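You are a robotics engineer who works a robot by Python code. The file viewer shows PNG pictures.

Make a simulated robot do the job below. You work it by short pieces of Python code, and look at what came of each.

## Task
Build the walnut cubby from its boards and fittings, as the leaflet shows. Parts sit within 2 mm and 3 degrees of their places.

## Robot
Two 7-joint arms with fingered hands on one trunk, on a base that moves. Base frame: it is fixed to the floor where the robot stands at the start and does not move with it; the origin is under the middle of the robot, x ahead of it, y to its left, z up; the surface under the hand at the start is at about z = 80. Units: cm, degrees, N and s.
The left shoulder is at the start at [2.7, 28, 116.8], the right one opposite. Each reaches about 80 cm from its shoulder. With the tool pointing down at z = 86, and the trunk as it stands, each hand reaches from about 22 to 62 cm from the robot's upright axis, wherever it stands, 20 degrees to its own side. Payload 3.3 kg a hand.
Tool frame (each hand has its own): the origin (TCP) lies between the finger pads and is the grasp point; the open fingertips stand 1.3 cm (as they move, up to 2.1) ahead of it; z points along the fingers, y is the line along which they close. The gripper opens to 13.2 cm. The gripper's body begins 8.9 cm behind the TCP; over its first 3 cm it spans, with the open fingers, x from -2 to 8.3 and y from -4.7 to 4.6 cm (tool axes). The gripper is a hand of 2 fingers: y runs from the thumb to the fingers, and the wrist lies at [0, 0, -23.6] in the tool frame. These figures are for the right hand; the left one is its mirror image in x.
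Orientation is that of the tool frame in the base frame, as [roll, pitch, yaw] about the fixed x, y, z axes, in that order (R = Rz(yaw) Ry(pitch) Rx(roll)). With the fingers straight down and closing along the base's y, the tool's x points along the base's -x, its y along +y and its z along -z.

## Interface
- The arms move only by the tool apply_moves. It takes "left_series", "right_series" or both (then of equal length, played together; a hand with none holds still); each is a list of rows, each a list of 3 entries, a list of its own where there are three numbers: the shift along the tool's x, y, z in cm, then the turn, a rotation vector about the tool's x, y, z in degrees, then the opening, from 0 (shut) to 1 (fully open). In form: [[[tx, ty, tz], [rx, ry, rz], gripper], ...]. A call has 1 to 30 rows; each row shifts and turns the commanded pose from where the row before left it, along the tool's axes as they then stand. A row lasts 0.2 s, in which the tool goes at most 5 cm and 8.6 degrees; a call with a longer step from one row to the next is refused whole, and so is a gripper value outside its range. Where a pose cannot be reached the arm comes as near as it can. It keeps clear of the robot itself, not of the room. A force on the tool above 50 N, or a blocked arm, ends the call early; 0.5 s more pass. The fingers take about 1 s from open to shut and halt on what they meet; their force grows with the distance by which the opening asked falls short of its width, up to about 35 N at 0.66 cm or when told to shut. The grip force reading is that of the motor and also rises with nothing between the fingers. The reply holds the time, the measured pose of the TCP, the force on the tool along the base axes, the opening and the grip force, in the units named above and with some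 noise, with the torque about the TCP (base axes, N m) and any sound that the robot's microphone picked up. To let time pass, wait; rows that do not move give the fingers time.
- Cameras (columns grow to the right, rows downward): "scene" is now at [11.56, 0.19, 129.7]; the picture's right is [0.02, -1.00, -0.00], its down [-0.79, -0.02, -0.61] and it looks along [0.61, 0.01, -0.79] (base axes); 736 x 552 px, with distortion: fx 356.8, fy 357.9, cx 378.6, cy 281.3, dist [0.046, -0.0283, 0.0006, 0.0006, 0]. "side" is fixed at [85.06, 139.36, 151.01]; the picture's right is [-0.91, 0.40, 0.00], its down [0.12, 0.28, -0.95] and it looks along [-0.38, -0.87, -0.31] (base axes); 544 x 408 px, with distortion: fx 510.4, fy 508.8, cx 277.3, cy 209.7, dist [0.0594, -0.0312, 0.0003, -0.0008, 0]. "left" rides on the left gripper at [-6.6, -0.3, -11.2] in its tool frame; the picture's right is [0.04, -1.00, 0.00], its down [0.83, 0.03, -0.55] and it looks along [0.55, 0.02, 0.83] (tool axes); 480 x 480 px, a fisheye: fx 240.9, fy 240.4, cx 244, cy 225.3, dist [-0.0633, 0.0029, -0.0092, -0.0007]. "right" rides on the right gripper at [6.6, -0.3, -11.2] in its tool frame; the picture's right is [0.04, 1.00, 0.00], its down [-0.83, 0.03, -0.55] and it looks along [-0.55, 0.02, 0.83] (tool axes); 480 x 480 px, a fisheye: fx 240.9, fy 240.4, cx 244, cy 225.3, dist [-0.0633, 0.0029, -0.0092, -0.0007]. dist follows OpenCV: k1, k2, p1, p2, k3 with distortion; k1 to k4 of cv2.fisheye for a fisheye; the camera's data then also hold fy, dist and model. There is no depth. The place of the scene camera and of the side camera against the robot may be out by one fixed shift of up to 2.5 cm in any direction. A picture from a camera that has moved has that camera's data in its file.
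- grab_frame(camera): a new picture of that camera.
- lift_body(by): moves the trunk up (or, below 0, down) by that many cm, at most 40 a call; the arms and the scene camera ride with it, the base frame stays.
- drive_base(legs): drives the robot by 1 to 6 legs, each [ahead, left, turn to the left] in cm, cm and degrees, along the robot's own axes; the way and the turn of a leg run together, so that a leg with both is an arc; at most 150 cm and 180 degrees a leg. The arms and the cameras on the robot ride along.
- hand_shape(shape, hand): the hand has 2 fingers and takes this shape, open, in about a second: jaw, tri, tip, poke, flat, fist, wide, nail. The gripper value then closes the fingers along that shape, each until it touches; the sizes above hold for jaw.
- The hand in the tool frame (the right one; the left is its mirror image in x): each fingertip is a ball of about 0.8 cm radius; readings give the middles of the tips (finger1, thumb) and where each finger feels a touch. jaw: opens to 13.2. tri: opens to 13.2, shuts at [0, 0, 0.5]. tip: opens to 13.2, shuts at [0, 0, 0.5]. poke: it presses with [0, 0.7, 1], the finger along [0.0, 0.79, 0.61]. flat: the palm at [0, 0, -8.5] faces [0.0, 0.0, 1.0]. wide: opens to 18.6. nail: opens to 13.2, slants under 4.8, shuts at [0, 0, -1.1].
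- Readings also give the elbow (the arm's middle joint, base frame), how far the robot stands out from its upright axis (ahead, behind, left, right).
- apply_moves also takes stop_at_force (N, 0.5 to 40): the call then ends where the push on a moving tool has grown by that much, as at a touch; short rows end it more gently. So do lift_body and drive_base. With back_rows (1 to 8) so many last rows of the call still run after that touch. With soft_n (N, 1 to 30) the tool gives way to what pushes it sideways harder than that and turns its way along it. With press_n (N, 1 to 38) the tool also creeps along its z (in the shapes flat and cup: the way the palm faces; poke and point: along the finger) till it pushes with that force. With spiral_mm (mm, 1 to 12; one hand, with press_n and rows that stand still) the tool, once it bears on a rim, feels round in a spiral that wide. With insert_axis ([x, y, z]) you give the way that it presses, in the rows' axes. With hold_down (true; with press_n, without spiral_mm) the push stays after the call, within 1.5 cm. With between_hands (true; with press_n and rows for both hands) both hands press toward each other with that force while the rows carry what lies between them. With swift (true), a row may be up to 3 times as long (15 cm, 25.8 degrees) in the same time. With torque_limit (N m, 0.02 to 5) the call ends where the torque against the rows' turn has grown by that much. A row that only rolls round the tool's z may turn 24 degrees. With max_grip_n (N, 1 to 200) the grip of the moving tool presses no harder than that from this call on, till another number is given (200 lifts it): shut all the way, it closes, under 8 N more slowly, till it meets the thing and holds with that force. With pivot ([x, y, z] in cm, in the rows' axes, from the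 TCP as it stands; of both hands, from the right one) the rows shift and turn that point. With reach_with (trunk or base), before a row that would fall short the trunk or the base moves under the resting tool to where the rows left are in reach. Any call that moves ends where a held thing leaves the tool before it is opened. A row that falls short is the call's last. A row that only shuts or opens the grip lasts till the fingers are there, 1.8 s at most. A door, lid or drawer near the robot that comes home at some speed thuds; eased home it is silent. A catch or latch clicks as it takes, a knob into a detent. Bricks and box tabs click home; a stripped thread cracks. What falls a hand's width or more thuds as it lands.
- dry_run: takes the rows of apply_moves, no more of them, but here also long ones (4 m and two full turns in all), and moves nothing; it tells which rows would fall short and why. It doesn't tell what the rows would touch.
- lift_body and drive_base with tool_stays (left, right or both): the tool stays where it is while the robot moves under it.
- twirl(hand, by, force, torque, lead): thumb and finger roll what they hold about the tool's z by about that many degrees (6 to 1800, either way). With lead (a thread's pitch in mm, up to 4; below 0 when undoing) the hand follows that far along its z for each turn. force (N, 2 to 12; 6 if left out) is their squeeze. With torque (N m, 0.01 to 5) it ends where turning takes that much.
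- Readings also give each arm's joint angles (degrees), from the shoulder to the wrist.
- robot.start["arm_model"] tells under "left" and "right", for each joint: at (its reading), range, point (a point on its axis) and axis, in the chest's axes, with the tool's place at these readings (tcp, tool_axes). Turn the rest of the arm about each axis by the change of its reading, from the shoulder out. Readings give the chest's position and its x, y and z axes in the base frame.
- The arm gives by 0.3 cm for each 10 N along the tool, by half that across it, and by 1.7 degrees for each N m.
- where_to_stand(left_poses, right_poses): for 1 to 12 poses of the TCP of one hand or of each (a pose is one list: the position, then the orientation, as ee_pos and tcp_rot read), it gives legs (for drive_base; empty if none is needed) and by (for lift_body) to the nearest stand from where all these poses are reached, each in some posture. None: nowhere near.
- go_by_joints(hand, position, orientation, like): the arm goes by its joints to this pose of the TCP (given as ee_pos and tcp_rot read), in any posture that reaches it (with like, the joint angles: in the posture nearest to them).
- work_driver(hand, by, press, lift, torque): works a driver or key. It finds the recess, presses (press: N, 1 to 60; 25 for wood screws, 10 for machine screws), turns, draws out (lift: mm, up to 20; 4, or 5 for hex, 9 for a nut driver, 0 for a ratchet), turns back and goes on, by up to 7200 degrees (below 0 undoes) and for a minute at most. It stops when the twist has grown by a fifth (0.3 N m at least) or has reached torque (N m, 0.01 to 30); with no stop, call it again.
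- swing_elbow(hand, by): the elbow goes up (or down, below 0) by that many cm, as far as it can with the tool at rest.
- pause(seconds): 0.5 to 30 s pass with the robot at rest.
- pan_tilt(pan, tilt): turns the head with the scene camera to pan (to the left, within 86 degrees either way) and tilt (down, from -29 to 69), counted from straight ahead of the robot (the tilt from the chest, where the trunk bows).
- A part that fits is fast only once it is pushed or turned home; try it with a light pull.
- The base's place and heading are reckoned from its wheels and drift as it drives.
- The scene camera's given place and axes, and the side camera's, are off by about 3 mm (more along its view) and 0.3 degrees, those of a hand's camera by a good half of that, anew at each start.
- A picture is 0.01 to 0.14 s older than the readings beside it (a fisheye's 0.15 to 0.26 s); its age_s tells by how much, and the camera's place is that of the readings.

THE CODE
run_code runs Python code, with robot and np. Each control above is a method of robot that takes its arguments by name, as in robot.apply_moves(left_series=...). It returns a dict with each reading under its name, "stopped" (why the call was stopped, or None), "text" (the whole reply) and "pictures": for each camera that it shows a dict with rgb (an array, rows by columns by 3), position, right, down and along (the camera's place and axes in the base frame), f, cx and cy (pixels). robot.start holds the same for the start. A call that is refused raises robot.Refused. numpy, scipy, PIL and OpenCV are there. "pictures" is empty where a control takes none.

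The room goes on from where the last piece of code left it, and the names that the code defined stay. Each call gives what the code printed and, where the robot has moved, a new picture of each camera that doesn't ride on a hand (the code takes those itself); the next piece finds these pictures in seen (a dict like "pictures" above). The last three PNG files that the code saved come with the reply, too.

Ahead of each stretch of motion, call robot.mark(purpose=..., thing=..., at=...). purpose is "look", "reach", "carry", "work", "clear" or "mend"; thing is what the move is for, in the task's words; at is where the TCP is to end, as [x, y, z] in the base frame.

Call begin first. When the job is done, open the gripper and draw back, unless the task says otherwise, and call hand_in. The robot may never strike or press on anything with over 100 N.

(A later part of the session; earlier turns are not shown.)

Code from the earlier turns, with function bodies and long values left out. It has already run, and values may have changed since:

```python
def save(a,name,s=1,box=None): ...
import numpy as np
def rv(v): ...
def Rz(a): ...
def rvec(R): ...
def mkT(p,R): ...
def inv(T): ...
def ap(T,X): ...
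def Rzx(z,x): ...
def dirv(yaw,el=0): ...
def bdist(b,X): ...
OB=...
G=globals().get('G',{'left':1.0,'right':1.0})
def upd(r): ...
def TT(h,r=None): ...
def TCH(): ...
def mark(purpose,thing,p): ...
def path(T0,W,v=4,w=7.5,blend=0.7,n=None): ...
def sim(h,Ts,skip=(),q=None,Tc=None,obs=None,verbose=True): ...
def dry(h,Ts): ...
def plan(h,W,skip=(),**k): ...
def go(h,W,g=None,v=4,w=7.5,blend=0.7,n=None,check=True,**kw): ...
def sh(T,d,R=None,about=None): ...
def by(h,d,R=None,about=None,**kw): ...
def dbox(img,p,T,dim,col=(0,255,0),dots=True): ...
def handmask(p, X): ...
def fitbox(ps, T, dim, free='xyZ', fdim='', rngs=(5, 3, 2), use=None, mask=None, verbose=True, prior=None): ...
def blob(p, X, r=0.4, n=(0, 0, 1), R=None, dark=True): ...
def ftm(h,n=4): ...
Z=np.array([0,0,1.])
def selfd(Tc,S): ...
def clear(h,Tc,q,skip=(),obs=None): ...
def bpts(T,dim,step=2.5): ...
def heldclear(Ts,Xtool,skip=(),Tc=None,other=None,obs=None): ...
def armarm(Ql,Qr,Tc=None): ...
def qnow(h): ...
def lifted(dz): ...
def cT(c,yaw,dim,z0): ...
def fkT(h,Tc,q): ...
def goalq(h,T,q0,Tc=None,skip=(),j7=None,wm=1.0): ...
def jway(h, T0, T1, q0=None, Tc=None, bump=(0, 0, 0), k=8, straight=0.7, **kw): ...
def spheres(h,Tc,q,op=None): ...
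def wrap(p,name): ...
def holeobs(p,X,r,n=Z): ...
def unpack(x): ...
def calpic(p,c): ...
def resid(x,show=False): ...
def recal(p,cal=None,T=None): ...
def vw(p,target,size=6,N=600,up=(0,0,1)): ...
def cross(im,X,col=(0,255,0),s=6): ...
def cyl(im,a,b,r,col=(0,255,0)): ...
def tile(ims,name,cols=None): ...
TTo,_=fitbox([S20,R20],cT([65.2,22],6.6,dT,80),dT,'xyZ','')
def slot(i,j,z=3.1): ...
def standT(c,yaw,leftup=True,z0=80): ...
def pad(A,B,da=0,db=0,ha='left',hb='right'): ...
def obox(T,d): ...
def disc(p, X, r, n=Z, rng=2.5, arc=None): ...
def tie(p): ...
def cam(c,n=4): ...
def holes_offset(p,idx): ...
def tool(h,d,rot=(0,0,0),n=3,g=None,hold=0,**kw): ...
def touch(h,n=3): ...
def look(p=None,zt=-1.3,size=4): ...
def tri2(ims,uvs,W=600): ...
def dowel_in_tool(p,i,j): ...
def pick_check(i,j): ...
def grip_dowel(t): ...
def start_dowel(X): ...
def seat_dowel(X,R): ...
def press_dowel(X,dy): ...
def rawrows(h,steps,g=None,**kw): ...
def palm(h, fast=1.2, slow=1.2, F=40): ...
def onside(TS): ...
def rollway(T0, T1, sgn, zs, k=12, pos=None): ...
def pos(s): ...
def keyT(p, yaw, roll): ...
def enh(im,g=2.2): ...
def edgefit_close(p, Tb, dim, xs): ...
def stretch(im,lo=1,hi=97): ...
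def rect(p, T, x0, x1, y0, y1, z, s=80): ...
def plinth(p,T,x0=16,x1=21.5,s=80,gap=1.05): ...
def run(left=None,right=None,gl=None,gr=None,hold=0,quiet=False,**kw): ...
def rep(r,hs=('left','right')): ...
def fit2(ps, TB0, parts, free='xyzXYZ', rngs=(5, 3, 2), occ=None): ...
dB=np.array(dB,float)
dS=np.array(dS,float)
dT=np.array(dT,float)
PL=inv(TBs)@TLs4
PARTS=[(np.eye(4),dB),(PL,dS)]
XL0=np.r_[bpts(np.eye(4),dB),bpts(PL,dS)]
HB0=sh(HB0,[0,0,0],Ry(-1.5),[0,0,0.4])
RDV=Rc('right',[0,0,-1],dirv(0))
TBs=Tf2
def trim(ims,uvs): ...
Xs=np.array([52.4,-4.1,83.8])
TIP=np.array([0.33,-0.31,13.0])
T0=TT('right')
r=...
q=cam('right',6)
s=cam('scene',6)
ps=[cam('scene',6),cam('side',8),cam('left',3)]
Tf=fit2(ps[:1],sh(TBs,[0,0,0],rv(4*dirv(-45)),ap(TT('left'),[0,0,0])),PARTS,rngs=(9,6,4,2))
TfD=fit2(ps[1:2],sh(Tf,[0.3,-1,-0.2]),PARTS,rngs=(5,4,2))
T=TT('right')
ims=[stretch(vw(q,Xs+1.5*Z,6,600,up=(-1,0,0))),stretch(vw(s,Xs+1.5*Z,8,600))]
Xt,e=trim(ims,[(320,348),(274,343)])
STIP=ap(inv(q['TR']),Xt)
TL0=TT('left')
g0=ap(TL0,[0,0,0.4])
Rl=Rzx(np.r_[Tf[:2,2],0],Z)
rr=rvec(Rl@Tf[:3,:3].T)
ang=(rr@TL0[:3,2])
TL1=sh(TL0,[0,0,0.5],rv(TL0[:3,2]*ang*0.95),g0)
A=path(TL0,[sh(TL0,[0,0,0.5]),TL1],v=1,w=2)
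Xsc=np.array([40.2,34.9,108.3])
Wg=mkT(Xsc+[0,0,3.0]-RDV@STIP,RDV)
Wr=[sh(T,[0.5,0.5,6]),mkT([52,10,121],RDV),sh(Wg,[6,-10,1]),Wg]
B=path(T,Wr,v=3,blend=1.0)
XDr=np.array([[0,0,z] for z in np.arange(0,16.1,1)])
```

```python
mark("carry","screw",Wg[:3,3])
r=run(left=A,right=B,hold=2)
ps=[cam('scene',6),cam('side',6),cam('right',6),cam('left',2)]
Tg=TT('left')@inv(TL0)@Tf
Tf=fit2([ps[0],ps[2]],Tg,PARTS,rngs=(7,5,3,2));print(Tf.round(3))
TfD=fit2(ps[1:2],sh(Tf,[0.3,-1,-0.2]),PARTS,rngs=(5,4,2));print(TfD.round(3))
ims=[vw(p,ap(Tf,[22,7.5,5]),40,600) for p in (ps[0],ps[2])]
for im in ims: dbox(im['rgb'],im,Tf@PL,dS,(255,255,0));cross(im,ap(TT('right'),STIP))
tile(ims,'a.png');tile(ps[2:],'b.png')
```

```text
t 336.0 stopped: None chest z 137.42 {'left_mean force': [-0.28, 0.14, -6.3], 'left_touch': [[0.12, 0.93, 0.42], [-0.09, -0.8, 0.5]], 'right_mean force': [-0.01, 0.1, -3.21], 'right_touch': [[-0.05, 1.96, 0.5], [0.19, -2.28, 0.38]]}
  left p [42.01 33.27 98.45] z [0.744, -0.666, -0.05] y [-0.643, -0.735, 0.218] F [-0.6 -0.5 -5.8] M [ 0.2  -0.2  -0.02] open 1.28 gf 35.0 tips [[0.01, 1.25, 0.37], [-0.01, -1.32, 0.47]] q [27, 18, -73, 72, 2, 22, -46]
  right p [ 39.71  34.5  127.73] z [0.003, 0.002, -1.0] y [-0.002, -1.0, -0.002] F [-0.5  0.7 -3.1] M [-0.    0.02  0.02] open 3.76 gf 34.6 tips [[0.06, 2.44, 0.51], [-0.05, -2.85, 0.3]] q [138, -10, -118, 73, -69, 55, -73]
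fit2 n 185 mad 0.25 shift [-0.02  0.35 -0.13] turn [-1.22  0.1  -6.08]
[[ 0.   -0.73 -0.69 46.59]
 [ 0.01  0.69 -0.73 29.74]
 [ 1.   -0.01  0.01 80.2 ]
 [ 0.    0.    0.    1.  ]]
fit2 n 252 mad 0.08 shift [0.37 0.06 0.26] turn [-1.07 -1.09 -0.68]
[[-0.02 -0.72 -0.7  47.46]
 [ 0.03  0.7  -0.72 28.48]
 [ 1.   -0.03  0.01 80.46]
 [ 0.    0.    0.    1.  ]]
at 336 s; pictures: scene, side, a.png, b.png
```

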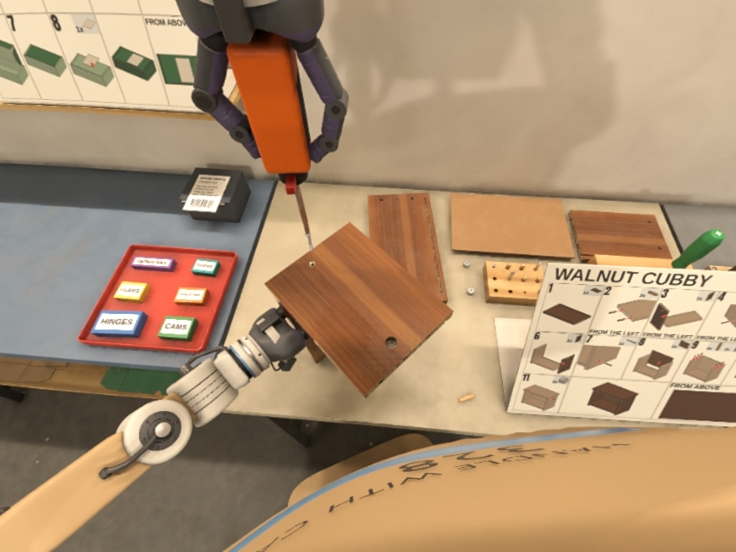

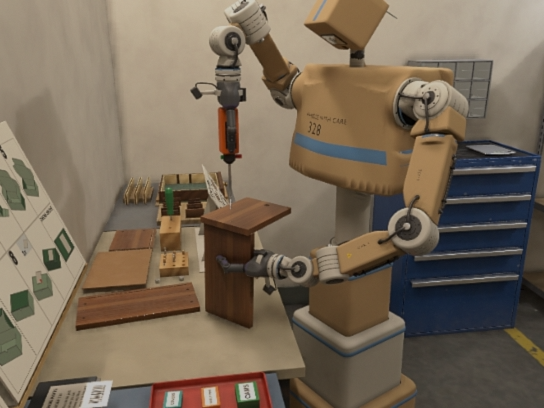

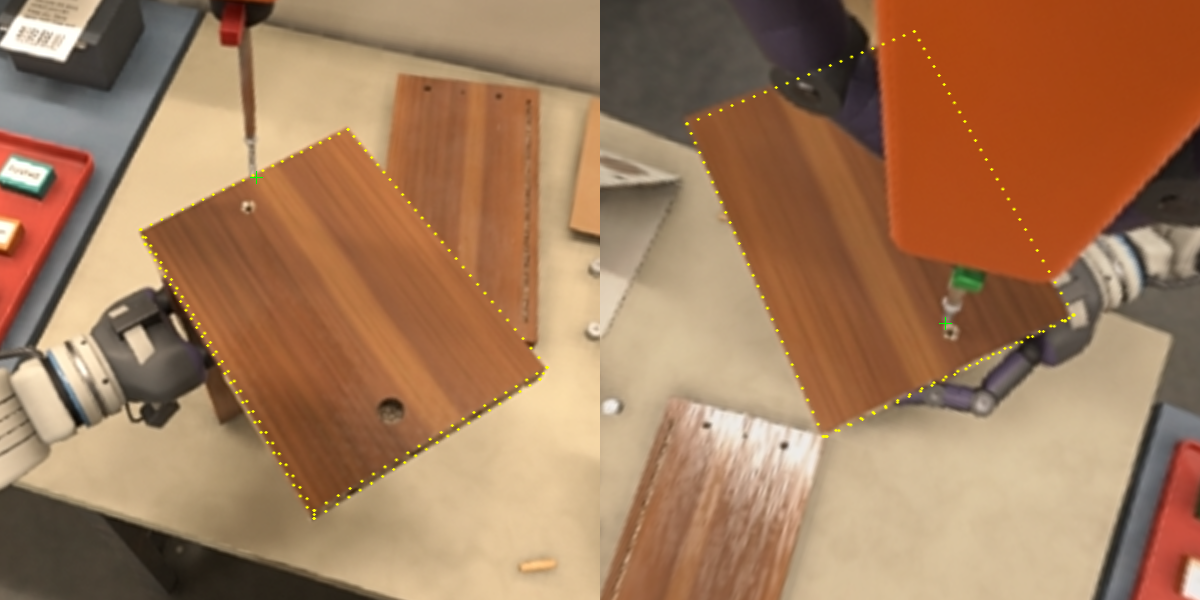

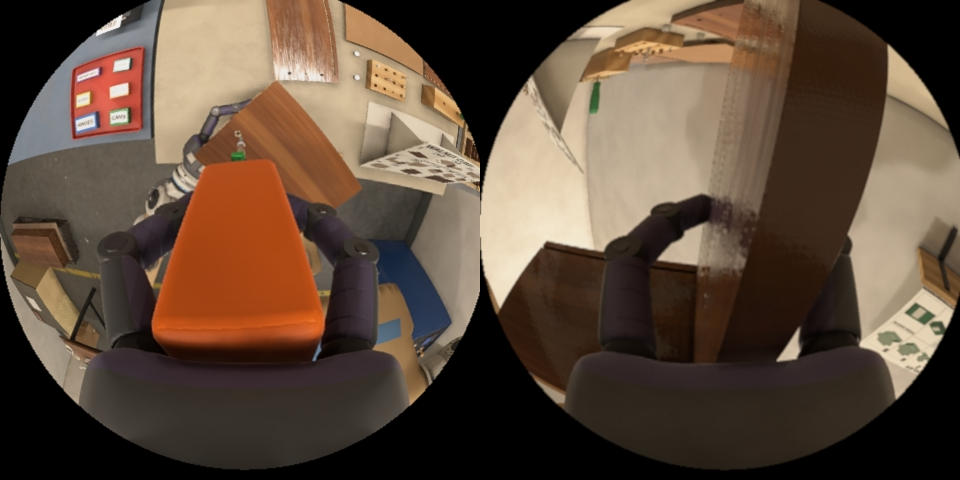

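```python
mark("carry","bottom with left side",TT('left')[:3,3]-[0,0,0.5])
TLp=TT('left');TRp=TT('right')
r=run(left=path(TLp,[sh(TLp,[0,0,-0.65])],n=4),right=path(TRp,[sh(TRp,[-0.1,0.0,-2.0])],n=4),hold=2)
q=cam('right',8);s=cam('scene',8);T=TT('right')
Tf=fit2([s,q],sh(Tf,[0,0,-0.3]),PARTS,rngs=(4,3,2));print(Tf.round(3));Xsc=ap(Tf@PL,[18,6.5,0]);print(Xsc)
ims=[stretch(vw(q,Xsc+1.5*Z,6,600,up=(-1,0,0)),1,99.5),stretch(vw(s,Xsc+1.5*Z,7,600),1,99.5)]
for im in ims: cross(im,ap(T,STIP),s=4);cross(im,ap(T,TIP),s=4);cross(im,Xsc,(255,0,0),4)
tile(ims,'a.png')
```

```text
t 337.3 stopped: None chest z 137.3 {'left_mean force': [-0.06, 0.29, 1.51], 'left_touch': [[0.05, 0.87, 0.39], [-0.07, -0.71, 0.31]], 'right_mean force': [0.0, -0.2, -3.14], 'right_touch': [[-0.1, 1.86, 0.56], [0.06, -2.32, 0.35]]}
  left p [42.08 33.23 97.99] z [0.745, -0.666, -0.049] y [-0.643, -0.735, 0.214] F [-0.2  0.3  2.3] M [ 0.27 -0.15  0.01] open 1.29 gf 35.2 tips [[0.0, 1.24, 0.4], [-0.01, -1.19, 0.41]] q [27, 17, -73, 70, 2, 23, -46]
  right p [ 39.51  34.39 125.73] z [0.003, 0.002, -1.0] y [-0.003, -1.0, -0.002] F [ 0.4  1.2 -3.7] M [-0.01 -0.   -0.01] open 3.76 gf 34.7 tips [[0.06, 2.44, 0.51], [-0.05, -2.85, 0.3]] q [135, -9, -116, 77, -68, 50, -70]
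fit2 n 182 mad 0.24 shift [-0.13  0.06  0.04] turn [ 1.94  1.96 -0.32]
[[ 0.04 -0.72 -0.69 45.98]
 [-0.02  0.69 -0.72 30.22]
 [ 1.    0.04  0.01 79.59]
 [ 0.    0.    0.    1.  ]]
[ 40.34  34.91 108.32]
at 337 s; pictures: scene, side, a.png
```

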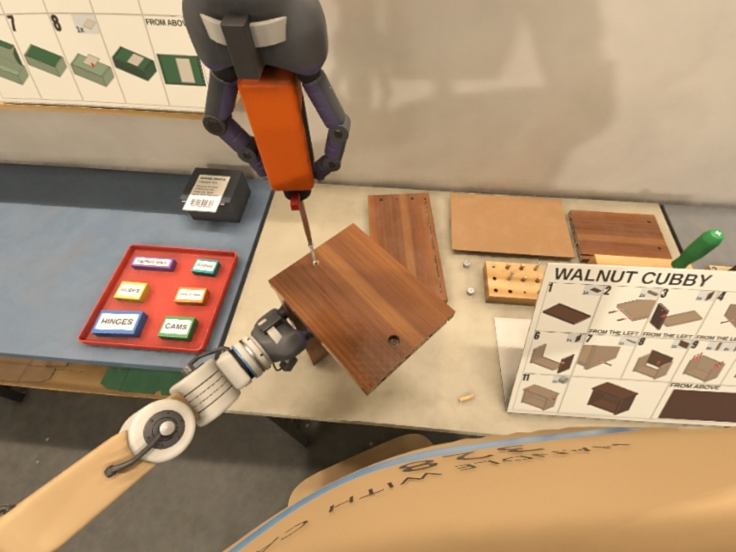

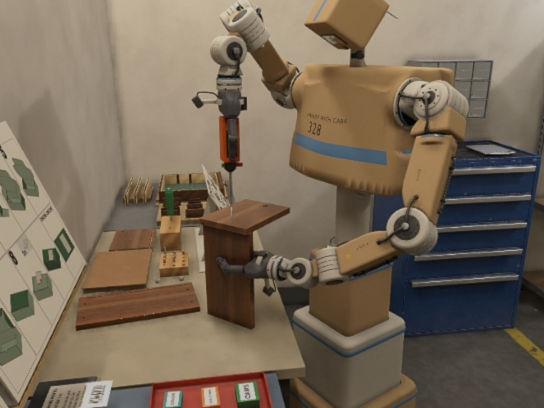

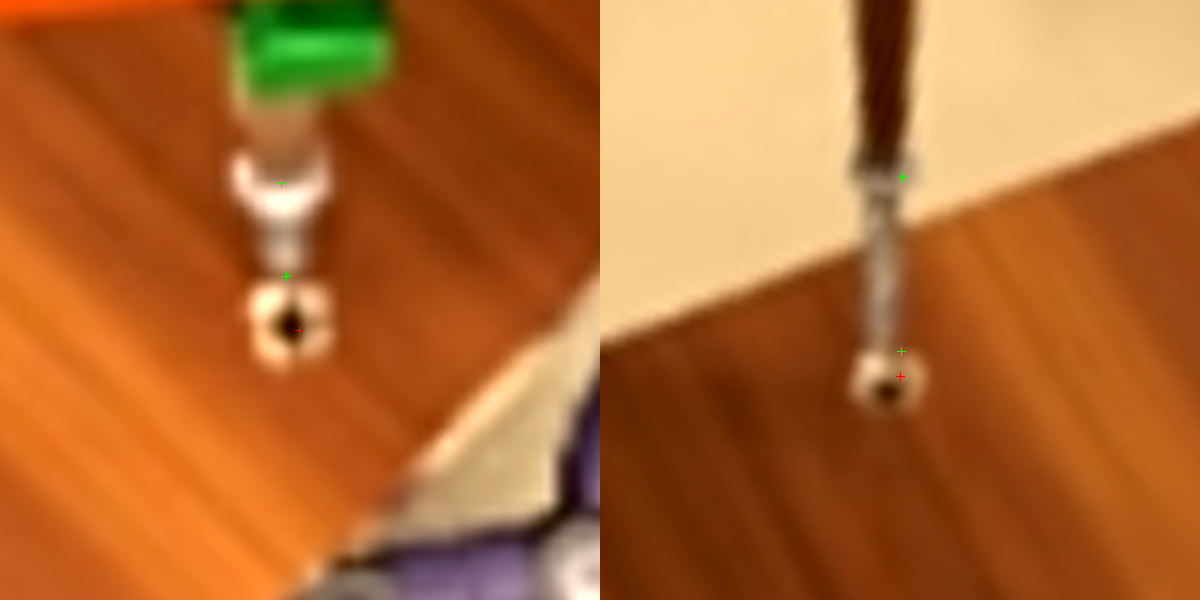

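```python
Xh,e=trim(ims,[(289,322),(288,381)]);print('hole',Xh,e)
Xhd,e=trim(ims,[(280,172),(283,168)]);print('head',Xhd,e,ap(inv(T),Xhd))
for v in (270,280,290):
    Xt,e=trim(ims,[(284,v),(282,354)]);print(Xt,Xt-Xh,ap(inv(T),Xt))
d=cam('side',8);TfD=fit2([d],sh(Tf,[0.5,-1,0]),PARTS,rngs=(6,4,2));print(TfD.round(3))
```

```text
hole [ 40.23  34.91 108.34] [array([ 9.8, -2.8]), array([8.9, 0.9])]
head [ 39.8   34.81 112.93] [array([10.9, -3.1]), array([9.2, 1. ])] [ 0.25 -0.4  12.8 ]
[ 39.89  34.86 109.34] [-0.34 -0.05  1.  ] [ 0.32 -0.44 16.4 ]
[ 39.97  34.87 109.23] [-0.26 -0.04  0.89] [ 0.4  -0.46 16.5 ]
[ 40.04  34.88 109.12] [-0.18 -0.03  0.79] [ 0.48 -0.47 16.61]
fit2 n 251 mad 0.09 shift [ 0.21 -0.08 -0.03] turn [-1.27 -1.28 -0.87]
[[ 0.01 -0.71 -0.7  46.92]
 [ 0.    0.7  -0.71 28.75]
 [ 1.    0.01  0.01 79.78]
 [ 0.    0.    0.    1.  ]]
at 337 s; pictures: none, as the robot has not moved
```

```python
r=by('right',[0.3,0.04,-0.45],n=2,hold=1,check=False,quiet=True)
T0=TT('right');mark("work","screw",T0[:3,3]-[0,0,4.2])
r=upd(robot.work_driver(hand='right',by=7200,press=25,lift=15));rep(r)
print(TT('right')[:3,3]-T0[:3,3])
q=cam('right',6);s=cam('scene',6);T=TT('right')
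ims=[stretch(vw(q,Xh+1.5*Z,8,600,up=(-1,0,0)),1,99.5),stretch(vw(s,Xh+1.5*Z,9,600),1,99.5)]
for im in ims: cross(im,ap(T,TIP),s=4);cross(im,Xh,(255,0,0),4)
tile(ims,'a.png');save(q['rgb'],'b.png')
```

```text
t 367.0 stopped: the driver has come to a stand: the screw is home, or wants a harder push chest z 137.3 {'left_touch': [[0.08, 0.97, 0.44], [-0.04, -0.65, 0.35]], 'right_touch': [[-0.08, 1.9, 0.52], [0.09, -2.29, 0.33]], 'turned': 0.0}
  left p [42.11 33.31 98.01] z [0.743, -0.667, -0.049] y [-0.644, -0.733, 0.218] F [-0.1  0.3  1.4] M [ 0.16 -0.2  -0.04] open 1.3 gf 35.9 tips [[-0.01, 1.41, 0.39], [0.07, -1.12, 0.39]] q [27, 17, -73, 70, 2, 24, -46]
  right p [ 40.03  35.02 121.24] z [-0.008, -0.025, -1.0] y [0.023, -0.999, 0.024] F [ 0.2 -0.9 -2.9] M [-0.15 -0.   -0.01] open 3.86 gf 35.1 tips [[0.06, 2.44, 0.51], [-0.05, -2.85, 0.3]] q [129, -10, -118, 76, -66, 46, -70]
[ 0.22  0.55 -4.04]
at 367 s; pictures: scene, side, a.png, b.png
```

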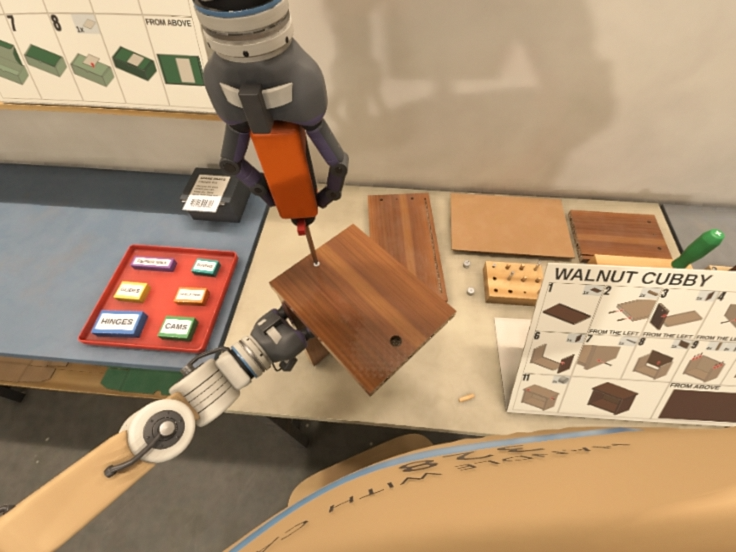

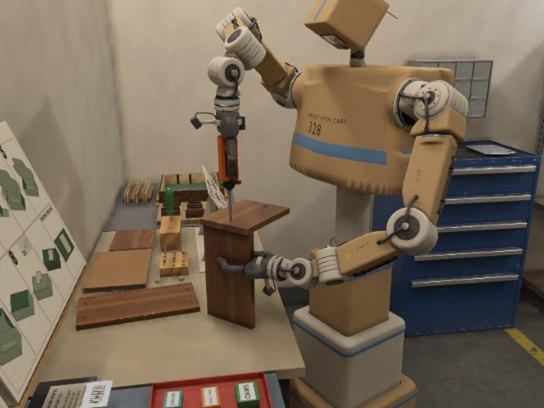

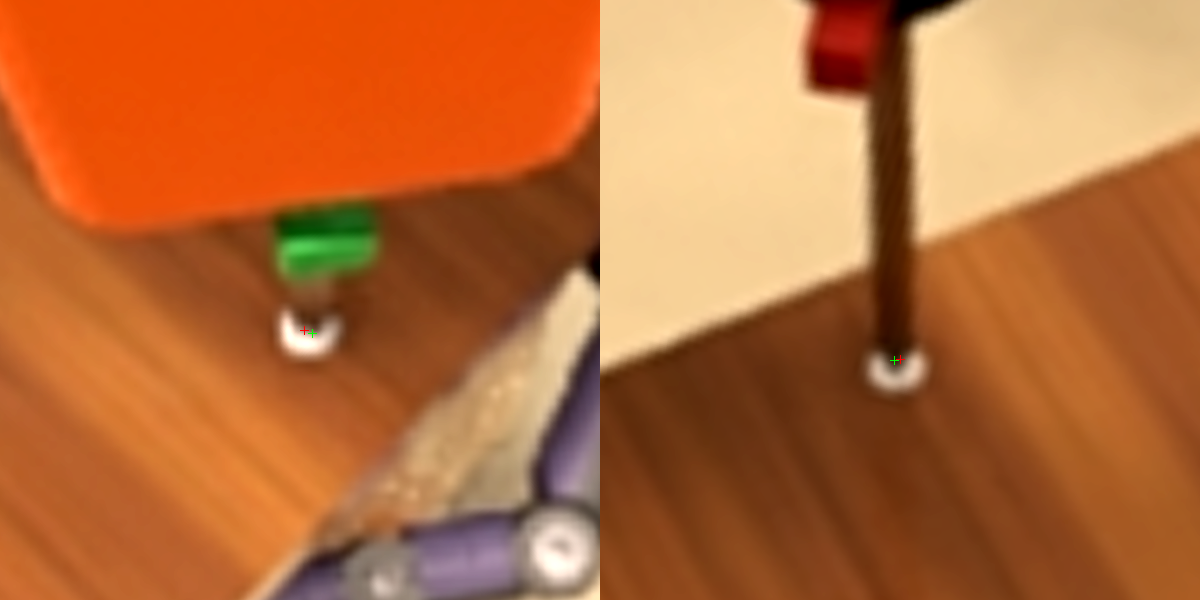

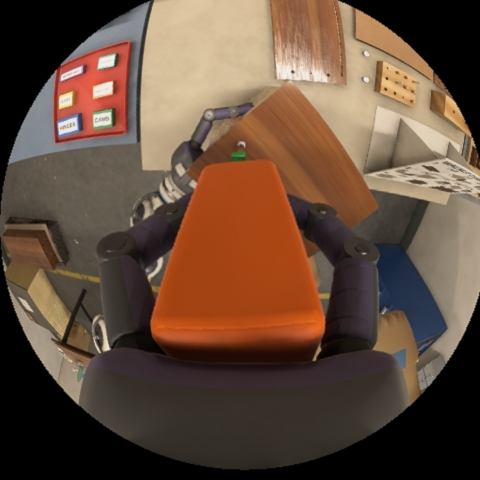

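```python
T=TT('right');mark("clear","screw",T[:3,3]+[0,0,4])
r=go('right',mkT(T[:3,3]+[0,0,4],RDV),v=1.5,hold=1,check=False)
q=cam('right',6);s=cam('scene',6);d=cam('side',4);T=TT('right')
Tf=fit2([s],Tf,PARTS,free='xyzZ',rngs=(4,3,2));TfD=fit2([d],TfD,PARTS,rngs=(6,4,2));print(TfD.round(3))
ims=[stretch(vw(q,Xh+1.5*Z,6,500,up=(-1,0,0)),1,99.9),stretch(vw(s,Xh+1.5*Z,7,500),1,99.9),enh(vw(d,Xh,14,500),1.6)]
for im in ims[:2]: cross(im,ap(T,TIP),s=4);cross(im,Xh,(255,0,0),4)
tile(ims,'a.png')
```

```text
t 368.4 stopped: None chest z 137.3 {'left_touch': [[0.15, 1.02, 0.33], [-0.1, -0.55, 0.35]], 'right_touch': [[-0.08, 1.97, 0.49], [0.12, -2.3, 0.27]]}
  right p [ 40.12  34.89 125.21] z [-0.003, -0.002, -1.0] y [0.005, -1.0, 0.002] F [ 0.3 -0.3 -3.3] M [0.05 0.04 0.  ] open 3.86 gf 35.3 tips [[0.05, 2.31, 0.51], [-0.05, -2.85, 0.3]] q [134, -10, -118, 74, -67, 51, -72]
fit2 n 126 mad 0.24 shift [-0.39 -0.04  0.3 ] turn [ 0.   -0.    0.59]
fit2 n 254 mad 0.09 shift [-0.11 -0.22 -0.13] turn [ 0.18 -0.35  0.98]
[[ 0.01 -0.72 -0.69 46.97]
 [-0.    0.69 -0.72 28.67]
 [ 1.    0.01  0.   79.67]
 [ 0.    0.    0.    1.  ]]
at 368 s; pictures: scene, side, a.png
```

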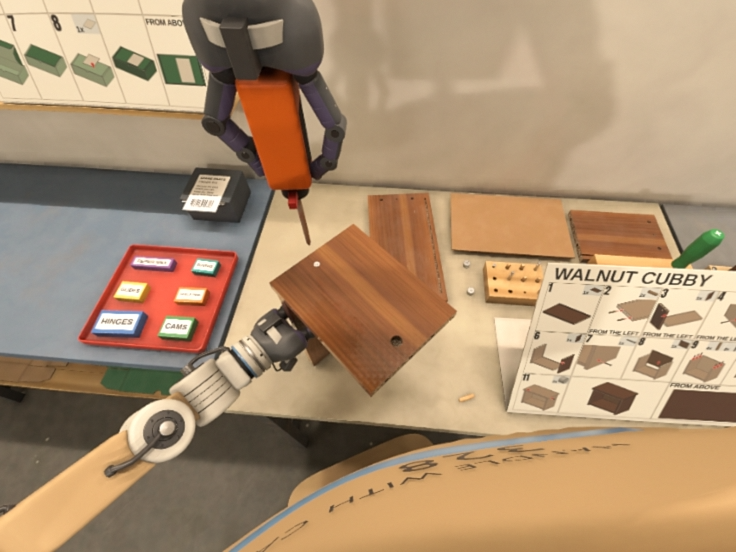

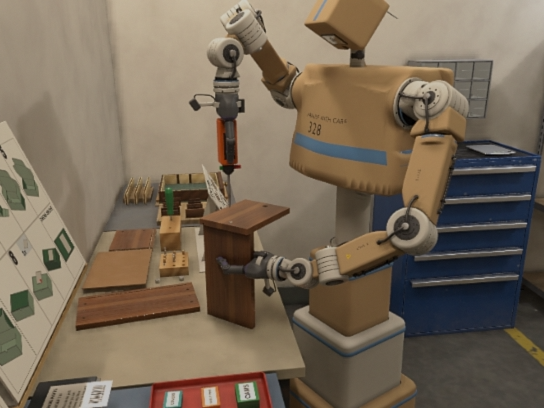

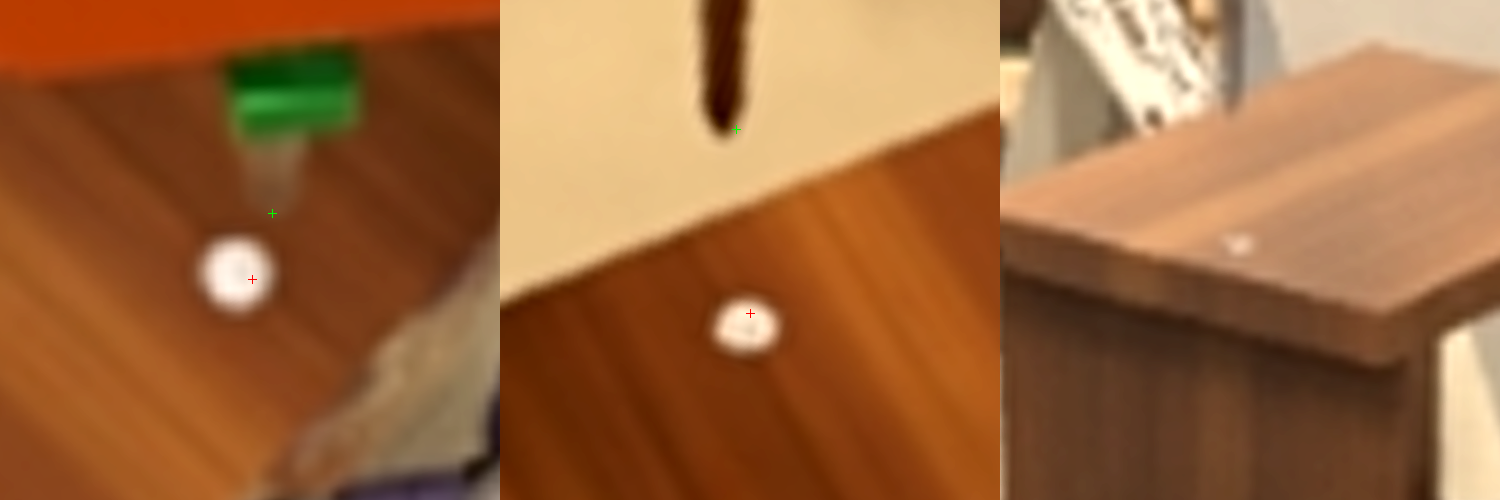

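```python
L0_=TT('left');R0_=TT('right')
XL=np.concatenate([ap(sh(HB0,[0,0,0],Rz(a),[0,0,0.4]),XL0) for a in (-13,0,13)])
W=[sh(L0_,[0.1,0,1.5]),keyT([42.8,33,101],-43,-45),keyT([42.8,33,101],-43,-100),keyT([41,32,98],-44,-145),keyT([37.6,30.4,93.3],-45,-170)]
TsL=path(L0_,W,v=3,w=7.2)
Wr=[sh(R0_,[7,-11,0]),mkT([54,5,119],RDV),mkT([56.4,-20,108],RDV),mkT([56.39,-23.7,105],RDV),mkT([56.39,-23.7,102.1],RDV)]
TsR=path(R0_,Wr,v=4)
d0=4;TsL2=[L0_]*d0+TsL;n=len(TsL2);TsR2=TsR+[TsR[-1]]*(n-len(TsR))
QL,E,c=sim('left',TsL2);QR,E,c=sim('right',TsR2,skip=('drv',));armarm(QL,QR)
X=np.stack([ap(T,XL) for T in TsL2]);sd=selfd(TCH(),X).min(1);td=bdist(obox(TTo,dT),X).min(1);print('self',sd.round(1),'\ntop',td.round(1),'\nlow',X[...,2].min(1).round(1))
Xd=np.stack([ap(T,XDr[:14]) for T in TsR2]);print('drv-board',np.linalg.norm(X[:,:,None]-Xd[:,None],axis=-1).min((1,2)).round(1))
heldclear(TsR,XDr[:14],skip=('drv',));print(dry('left',TsL2).split('\n')[0],dry('right',TsR).split('\n')[0])
```

```text
sim left n 28 err 0.0@0 clear 3.1 self@27 margin 27 j2@27 qend [ 15.   4. -38.  48. -40.  32.  70.]
sim right n 28 err 0.0@1 clear 6.1 green@24 margin 1 j3@14 qend [ 118.   74. -146.   70.  -65.   17. -159.]
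arm-arm 27.7@0
self [ 4.4  4.4  4.4  4.4  4.4  5.1  6.5  8.2 10.1 11.5 10.7 10.2  9.9  9.7  8.2  6.8  6.2  6.1  6.   5.9  5.9  5.7  5.8  6.3  6.8  7.5  8.2  8.6] 
top [ 3.4  3.4  3.4  3.4  3.3  3.4  4.4  6.   7.7  9.4 11.2 12.9 14.6 16.1 17.4 17.  15.9 14.4 12.8 11.3  9.8  8.5  7.3  6.3  5.6  4.8  4.1  4. ] 
low [79.6 79.6 79.6 79.6 80.3 81.3 82.1 83.  84.2 85.4 86.7 88.2 90.  91.8 93.8 96.  95.6 94.3 92.9 91.6 90.4 89.3 88.3 87.2 85.9 84.6 83.4 82.1]
drv-board [ 2.5  2.2  1.7  3.7  6.8 10.1 13.5 16.9 20.3 23.6 27.  29.  31.4 34.4 37.5 40.6 43.3 44.7 45.1 45.3 45.6 46.1 46.6 47.3 47.9 48.6 49.2 49.4]
held {'holder': (1.1, 18)}
every row is in reach every row is in reach
at 368 s; pictures: scene, side
```

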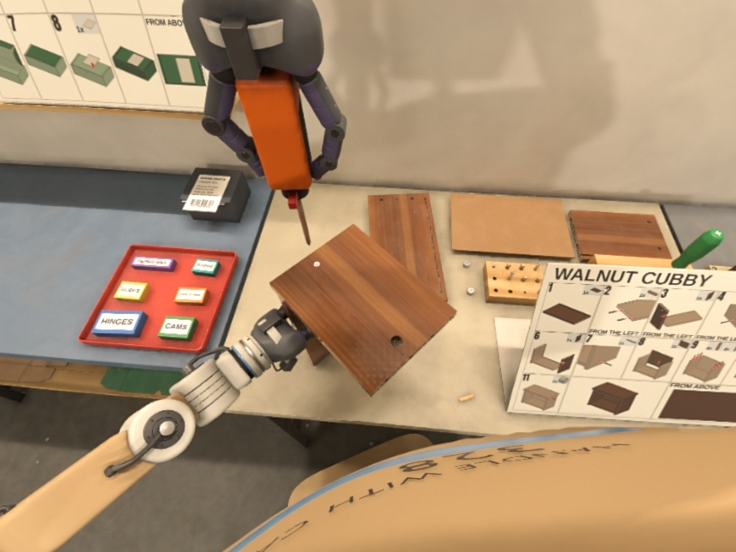

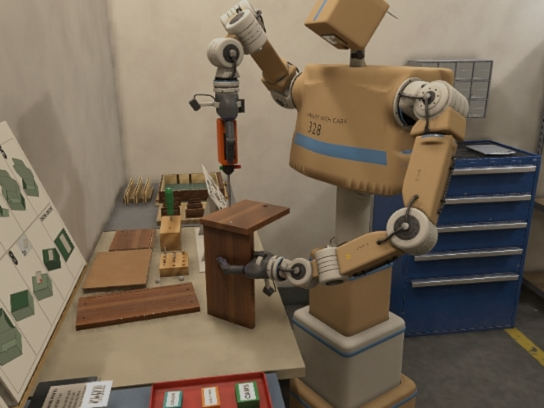

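```python
mark("carry","electric driver; bottom with left side",TsR[-1][:3,3])
r=run(left=TsL2,right=TsR,hold=1)
ps=[cam('scene',4),cam('side',4),cam('right',6)];T=TT('left')
Tf=fit2(ps[:1],T@sh(HB0,[0,0,0],Rz(-10),[0,0,0.4]),PARTS,rngs=(9,6,4,2));print(Tf.round(3))
TfD=fit2(ps[1:2],sh(Tf,[0.4,-1,0]),PARTS,rngs=(6,4,2));print(TfD.round(3))
ims=[vw(p,ap(Tf,[18,7.5,5]),44,500) for p in ps[:2]]
for im,T_ in zip(ims,(Tf,TfD)): dbox(im['rgb'],im,T_,dB);dbox(im['rgb'],im,T_@PL,dS,(255,255,0))
T=TT('right');Xhh=blob(ps[2],[56.6,-23.4,88],0.45);print('holder hole',Xhh,'tip',ap(T,TIP))
im=stretch(vw(ps[2],Xhh,4,500,up=(-1,0,0)));cross(im,ap(T,TIP));cross(im,Xhh,(255,0,0));tile(ims+[im],'a.png')
```

```text
t 375.3 stopped: None chest z 137.19 {'left_touch': [[0.02, 0.98, 0.4], [-0.03, -0.6, 0.36]], 'right_touch': [[0.01, 1.86, 0.51], [-0.02, -2.29, 0.33]]}
  left p [37.6  30.6  93.06] z [0.708, -0.706, 0.0] y [0.695, 0.698, 0.174] F [ 0.3 -0.3 -7.1] M [-0.23  0.11  0.04] open 1.3 gf 34.6 tips [[0.05, 1.4, 0.32], [0.0, -1.05, 0.28]] q [14, 4, -36, 50, -41, 32, 69]
  right p [ 56.34 -23.67 101.85] z [0.0, 0.007, -1.0] y [-0.003, -1.0, -0.007] F [ 0.1  0.6 -3.3] M [-0.03 -0.02  0.02] open 3.86 gf 35.3 tips [[0.05, 2.31, 0.51], [-0.05, -2.85, 0.3]] q [113, 77, -135, 71, -70, 12, -161]
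fit2 n 140 mad 0.21 shift [-1.06 -0.32  2.33] turn [ 0.52 -1.95  2.3 ]
[[  0.03  -0.74   0.67  40.01]
 [  0.01   0.67   0.74  25.75]
 [ -1.    -0.02   0.03 113.63]
 [  0.     0.     0.     1.  ]]
fit2 n 184 mad 0.31 shift [ 0.24 -1.66 -3.11] turn [ 6.37 -4.64 -0.21]
[[  0.12  -0.74   0.66  39.55]
 [  0.12   0.67   0.73  21.6 ]
 [ -0.99  -0.     0.17 110.12]
 [  0.     0.     0.     1.  ]]
holder hole [ 56.82 -23.56  88.  ] tip [ 56.67 -23.27  88.85]
at 375 s; pictures: scene, side, a.png
```

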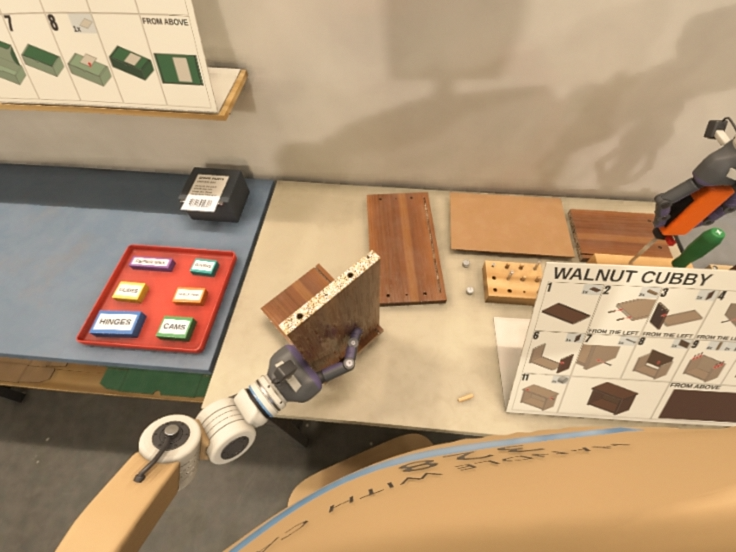

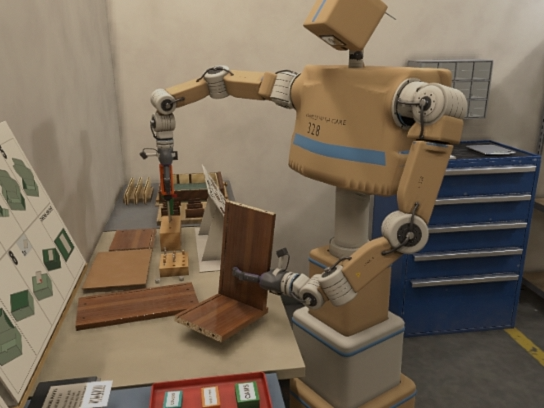

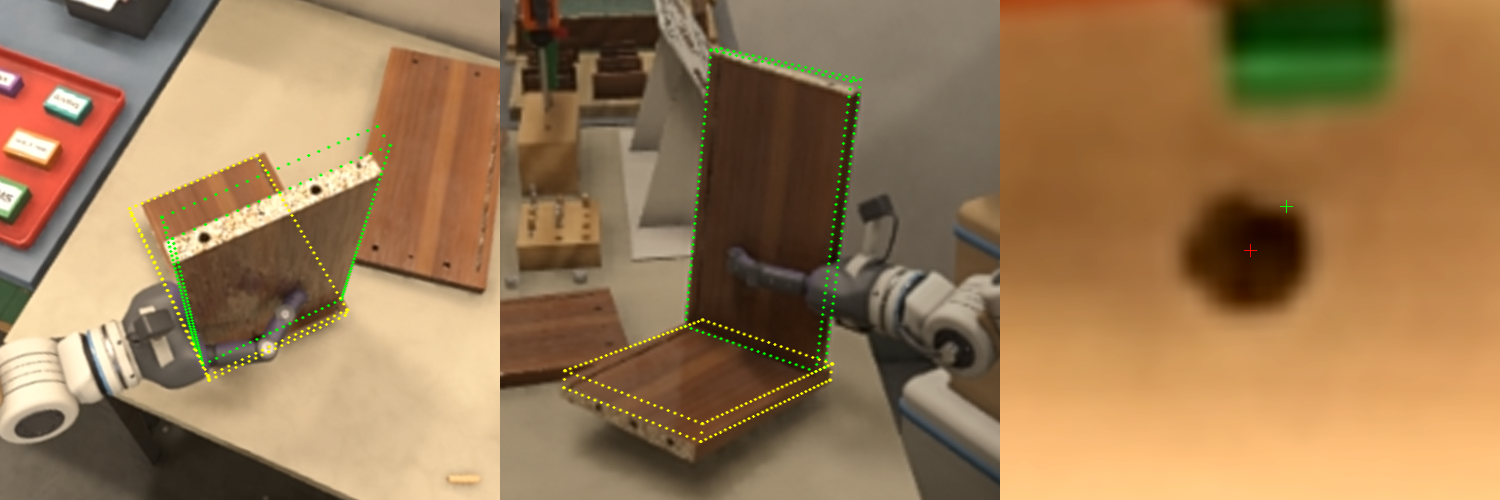

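```python
TRp=TT('right');TLp=TT('left')
B=path(TRp,[mkT(TRp[:3,3]+[0.12,-0.14,-0.4],RDV),mkT(TRp[:3,3]+[0.12,-0.14,-7.9],RDV),mkT(TRp[:3,3]+[0.12,-0.14,-8.2],RDV)],v=0.7,blend=0.3)
A=path(TLp,[keyT([37.5,30.4,91.1],-45,-176.5)],v=0.5,w=1)
mark("carry","electric driver",B[-1][:3,3])
r=run(left=A,right=B,stop_at_force=8)
if not r['stopped']: r=by('right',[0,0,-0.8],n=6,stop_at_force=2.5,check=False)
TDH2=TT('right')
```

```text
t 379.1 stopped: None chest z 137.36 {'left_touch': [[0.01, 0.98, 0.41], [0.02, -0.64, 0.36]], 'right_touch': [[0.02, 1.89, 0.51], [0.03, -2.25, 0.34]]}
  left p [37.53 30.37 91.01] z [0.707, -0.707, 0.0] y [0.706, 0.706, 0.063] F [-0.6 -0.2 -6. ] M [-0.12  0.05 -0.04] open 1.3 gf 35.2 tips [[0.05, 1.4, 0.32], [0.0, -1.05, 0.28]] q [19, 1, -42, 35, -41, 41, 72]
  right p [ 56.44 -23.74  93.7 ] z [-0.002, -0.003, -1.0] y [-0.003, -1.0, 0.003] F [-0.1 -0.2 -2.8] M [-0.08  0.02 -0.01] open 3.86 gf 35.0 tips [[0.05, 2.31, 0.51], [-0.05, -2.85, 0.3]] q [89, 71, -130, 64, -52, 16, -156]
t 380.3 stopped: stopped in row 4 (right hand): the force on the tool changed by as much as was asked; the commanded pose now lies on the row's line, as far along as the tool got chest z 137.35 {'left_touch': [[0.01, 1.05, 0.45], [-0.03, -0.62, 0.32]], 'right_touch': [[0.0, 1.92, 0.55], [-0.07, -2.27, 0.28]]}
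  right p [ 56.37 -23.81  93.53] z [-0.002, -0.005, -1.0] y [-0.003, -1.0, 0.005] F [ 0.6 -1.3 -1.5] M [-0.13  0.06 -0.01] open 3.86 gf 35.0 tips [[0.05, 2.31, 0.51], [-0.05, -2.85, 0.3]] q [89, 71, -130, 64, -52, 16, -156]
at 380 s; pictures: scene, side
```

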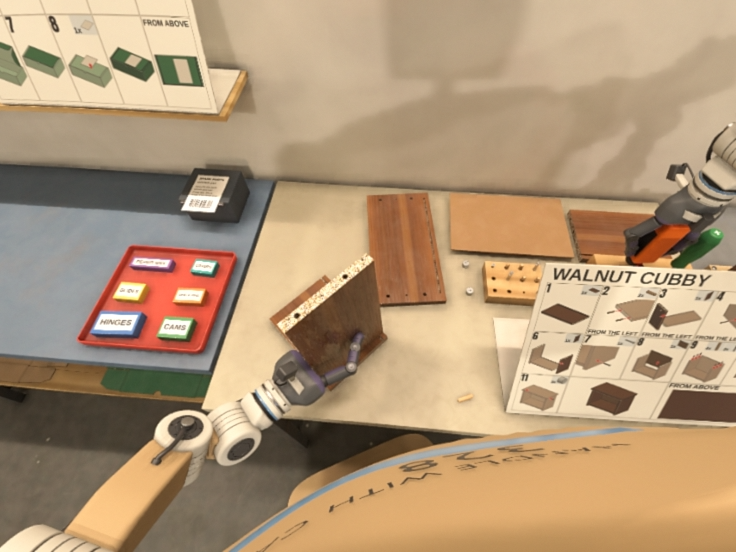

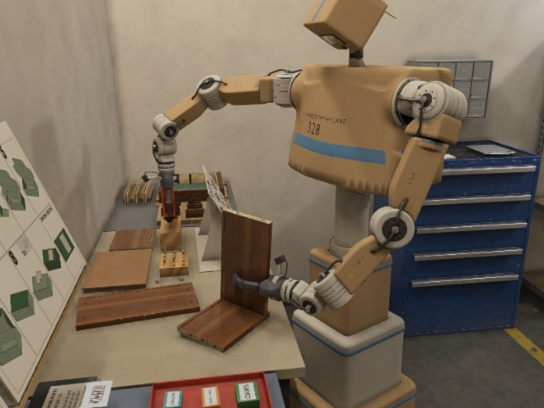

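```python
TRp=TT('right');TLp=TT('left')
mark("clear","electric driver",TRp[:3,3]+[0,0,12])
A=path(TLp,[keyT([37.5,30.4,90.15],-45,-180)],n=6)
B=[TRp]*4+path(TRp,[mkT(TRp[:3,3]+[0,0.1,11],RDV),mkT(TRp[:3,3]+[-0.5,3,12.5],RDV)],v=2.5,blend=0.4)
r=run(left=A,right=B,gr=0.43)
r=upd(robot.hand_shape(shape='nail',hand='right'));G['right']=1.0
ps=[cam('scene',4),cam('side',4),cam('right',3)];T=TT('left')
Tg=T@HB0;Tg=mkT(Tg[:3,3],Rzx(np.r_[Tg[:2,2],0],-Z));Tg[2,3]=108.3
Tf=fit2(ps[:1],Tg,PARTS,free='xyzZ',rngs=(9,6,4,2));print(Tf.round(3))
TfD=fit2(ps[1:2],sh(Tf,[0.4,-1,0]),PARTS,rngs=(6,4,2));print(TfD.round(3))
ims=[vw(p,ap(Tf,[18,7.5,5]),44,480) for p in ps[:2]]
for im,T_ in zip(ims,(Tf,TfD)): dbox(im['rgb'],im,T_,dB);dbox(im['rgb'],im,T_@PL,dS,(255,255,0))
tile(ims+[ps[2]],'a.png')
print([blob(ps[0],ap(Tf,[0,y,0.8])) for y in (4.5,12.5)],ap(Tf,[[0,4.5,0.8],[0,12.5,0.8]]))
```

```text
t 383.3 stopped: None chest z 137.38 {'left_touch': [[-0.03, 1.02, 0.47], [0.0, -0.52, 0.3]]}
  left p [37.62 30.4  90.38] z [0.71, -0.705, 0.001] y [0.705, 0.71, 0.007] F [-2.2 -0.1  4.6] M [ 0.03  0.04 -0.03] open 1.34 gf 35.1 tips [[0.05, 1.4, 0.32], [0.0, -1.05, 0.28]] q [22, -1, -45, 27, -39, 47, 75]
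  right p [ 55.93 -20.89 106.11] z [0.003, 0.002, -1.0] y [0.0, -1.0, -0.002] F [ 0.2 -0.4 -0.5] M [ 0.03 -0.01 -0.03] open 5.74 gf 0.1 tips [[-0.04, 3.55, 0.51], [-0.04, -3.74, 0.39]] q [114, 79, -122, 78, -82, 6, -157]
fit2 n 174 mad 0.14 shift [ 0.27  0.19 -0.21] turn [ 0.    0.   -0.96]
[[  0.    -0.71   0.71  41.37]
 [  0.     0.71   0.71  25.84]
 [ -1.     0.     0.   108.09]
 [  0.     0.     0.     1.  ]]
fit2 n 201 mad 0.07 shift [-0.15 -0.14 -0.07] turn [-0.12  0.63 -0.45]
[[ -0.01  -0.7    0.71  41.72]
 [ -0.     0.71   0.7   24.69]
 [ -1.     0.01  -0.01 107.98]
 [  0.     0.     0.     1.  ]]
[array([ 38.81,  29.55, 108.09]), array([ 33.11,  35.2 , 108.09])] [[ 38.75  29.59 108.09]
 [ 33.1   35.25 108.09]]
at 384 s; pictures: scene, side, a.png
```

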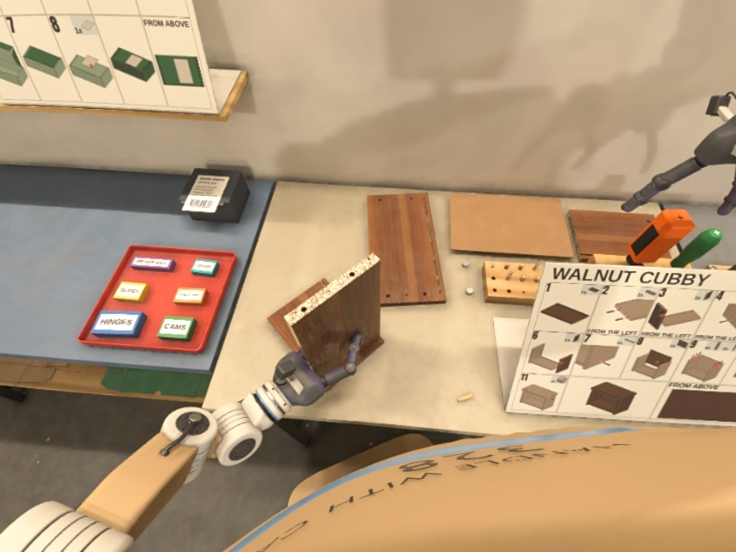

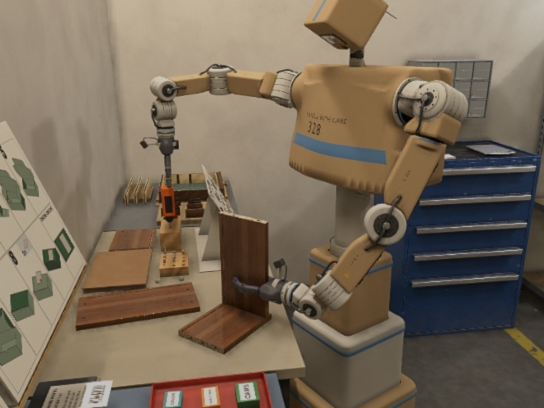

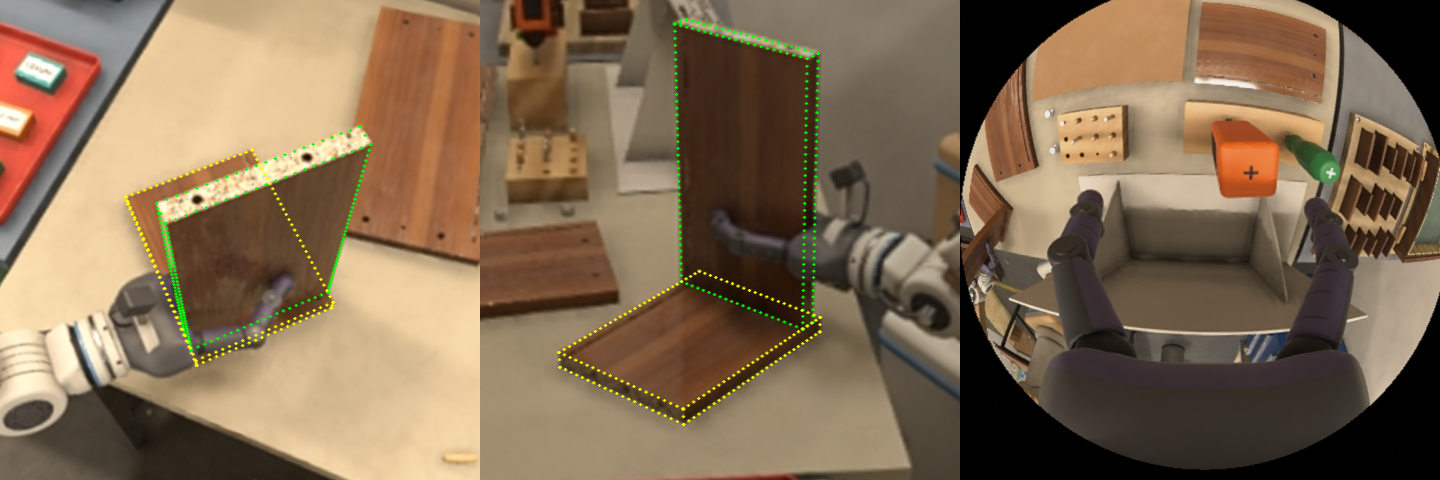

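```python
TBs=Tf.copy();TBs[2,3]=108.25
HR=[blob(ps[0],ap(TBs,[0,y,0.8])) for y in (12.5,4.5)];print(HR)
Xd=slot(0,3,5.0);mark("reach","dowel",slot(0,3,3.15))
T=TT('right')
Ts=plan('right',[mkT([53.5,-9,101],RDV),mkT(Xd+[0,0,4],RDV),mkT(Xd,RDV)],v=3.5,skip=('block','drv'))
heldclear(Ts,np.array([[0,s*5.5,z] for s in (1,-1) for z in (0,-4)]))
r=run(right=Ts,gr=0.15,hold=2)
t,im=pick_check(0,3);tile([im],'a.png')
```

```text
[array([ 33.03,  35.16, 108.25]), array([ 38.71,  29.53, 108.25])]
sim right n 10 err 0.0@1 clear 3.2 leaf@9 margin 4 j5@0 qend [  74.   54. -126.   79.  -41.   -1. -128.]
  dry: every row is in reach
held {'table': (5.0, 9), 'drv': (1.4, 2), 'holder': (5.3, 8), 'block': (1.5, 9)}
t 387.3 stopped: None chest z 137.44 {'left_mean force': [-1.95, -0.3, 4.65], 'left_touch': [[-0.05, 1.0, 0.38], [0.02, -0.61, 0.32]], 'right_mean force': [0.2, -0.03, -0.11]}
  right p [52.15 -7.12 85.11] z [0.003, 0.003, -1.0] y [0.0, -1.0, -0.003] F [-0.7  0.3 -0.6] M [0.02 0.   0.01] open 1.88 gf 0.0 tips [[0.05, 1.82, -1.03], [0.05, -1.81, -1.1]] q [73, 57, -122, 81, -43, -3, -129]
top in tool [ 0.33 -0.12  0.71]
at 387 s; pictures: scene, side, a.png
```

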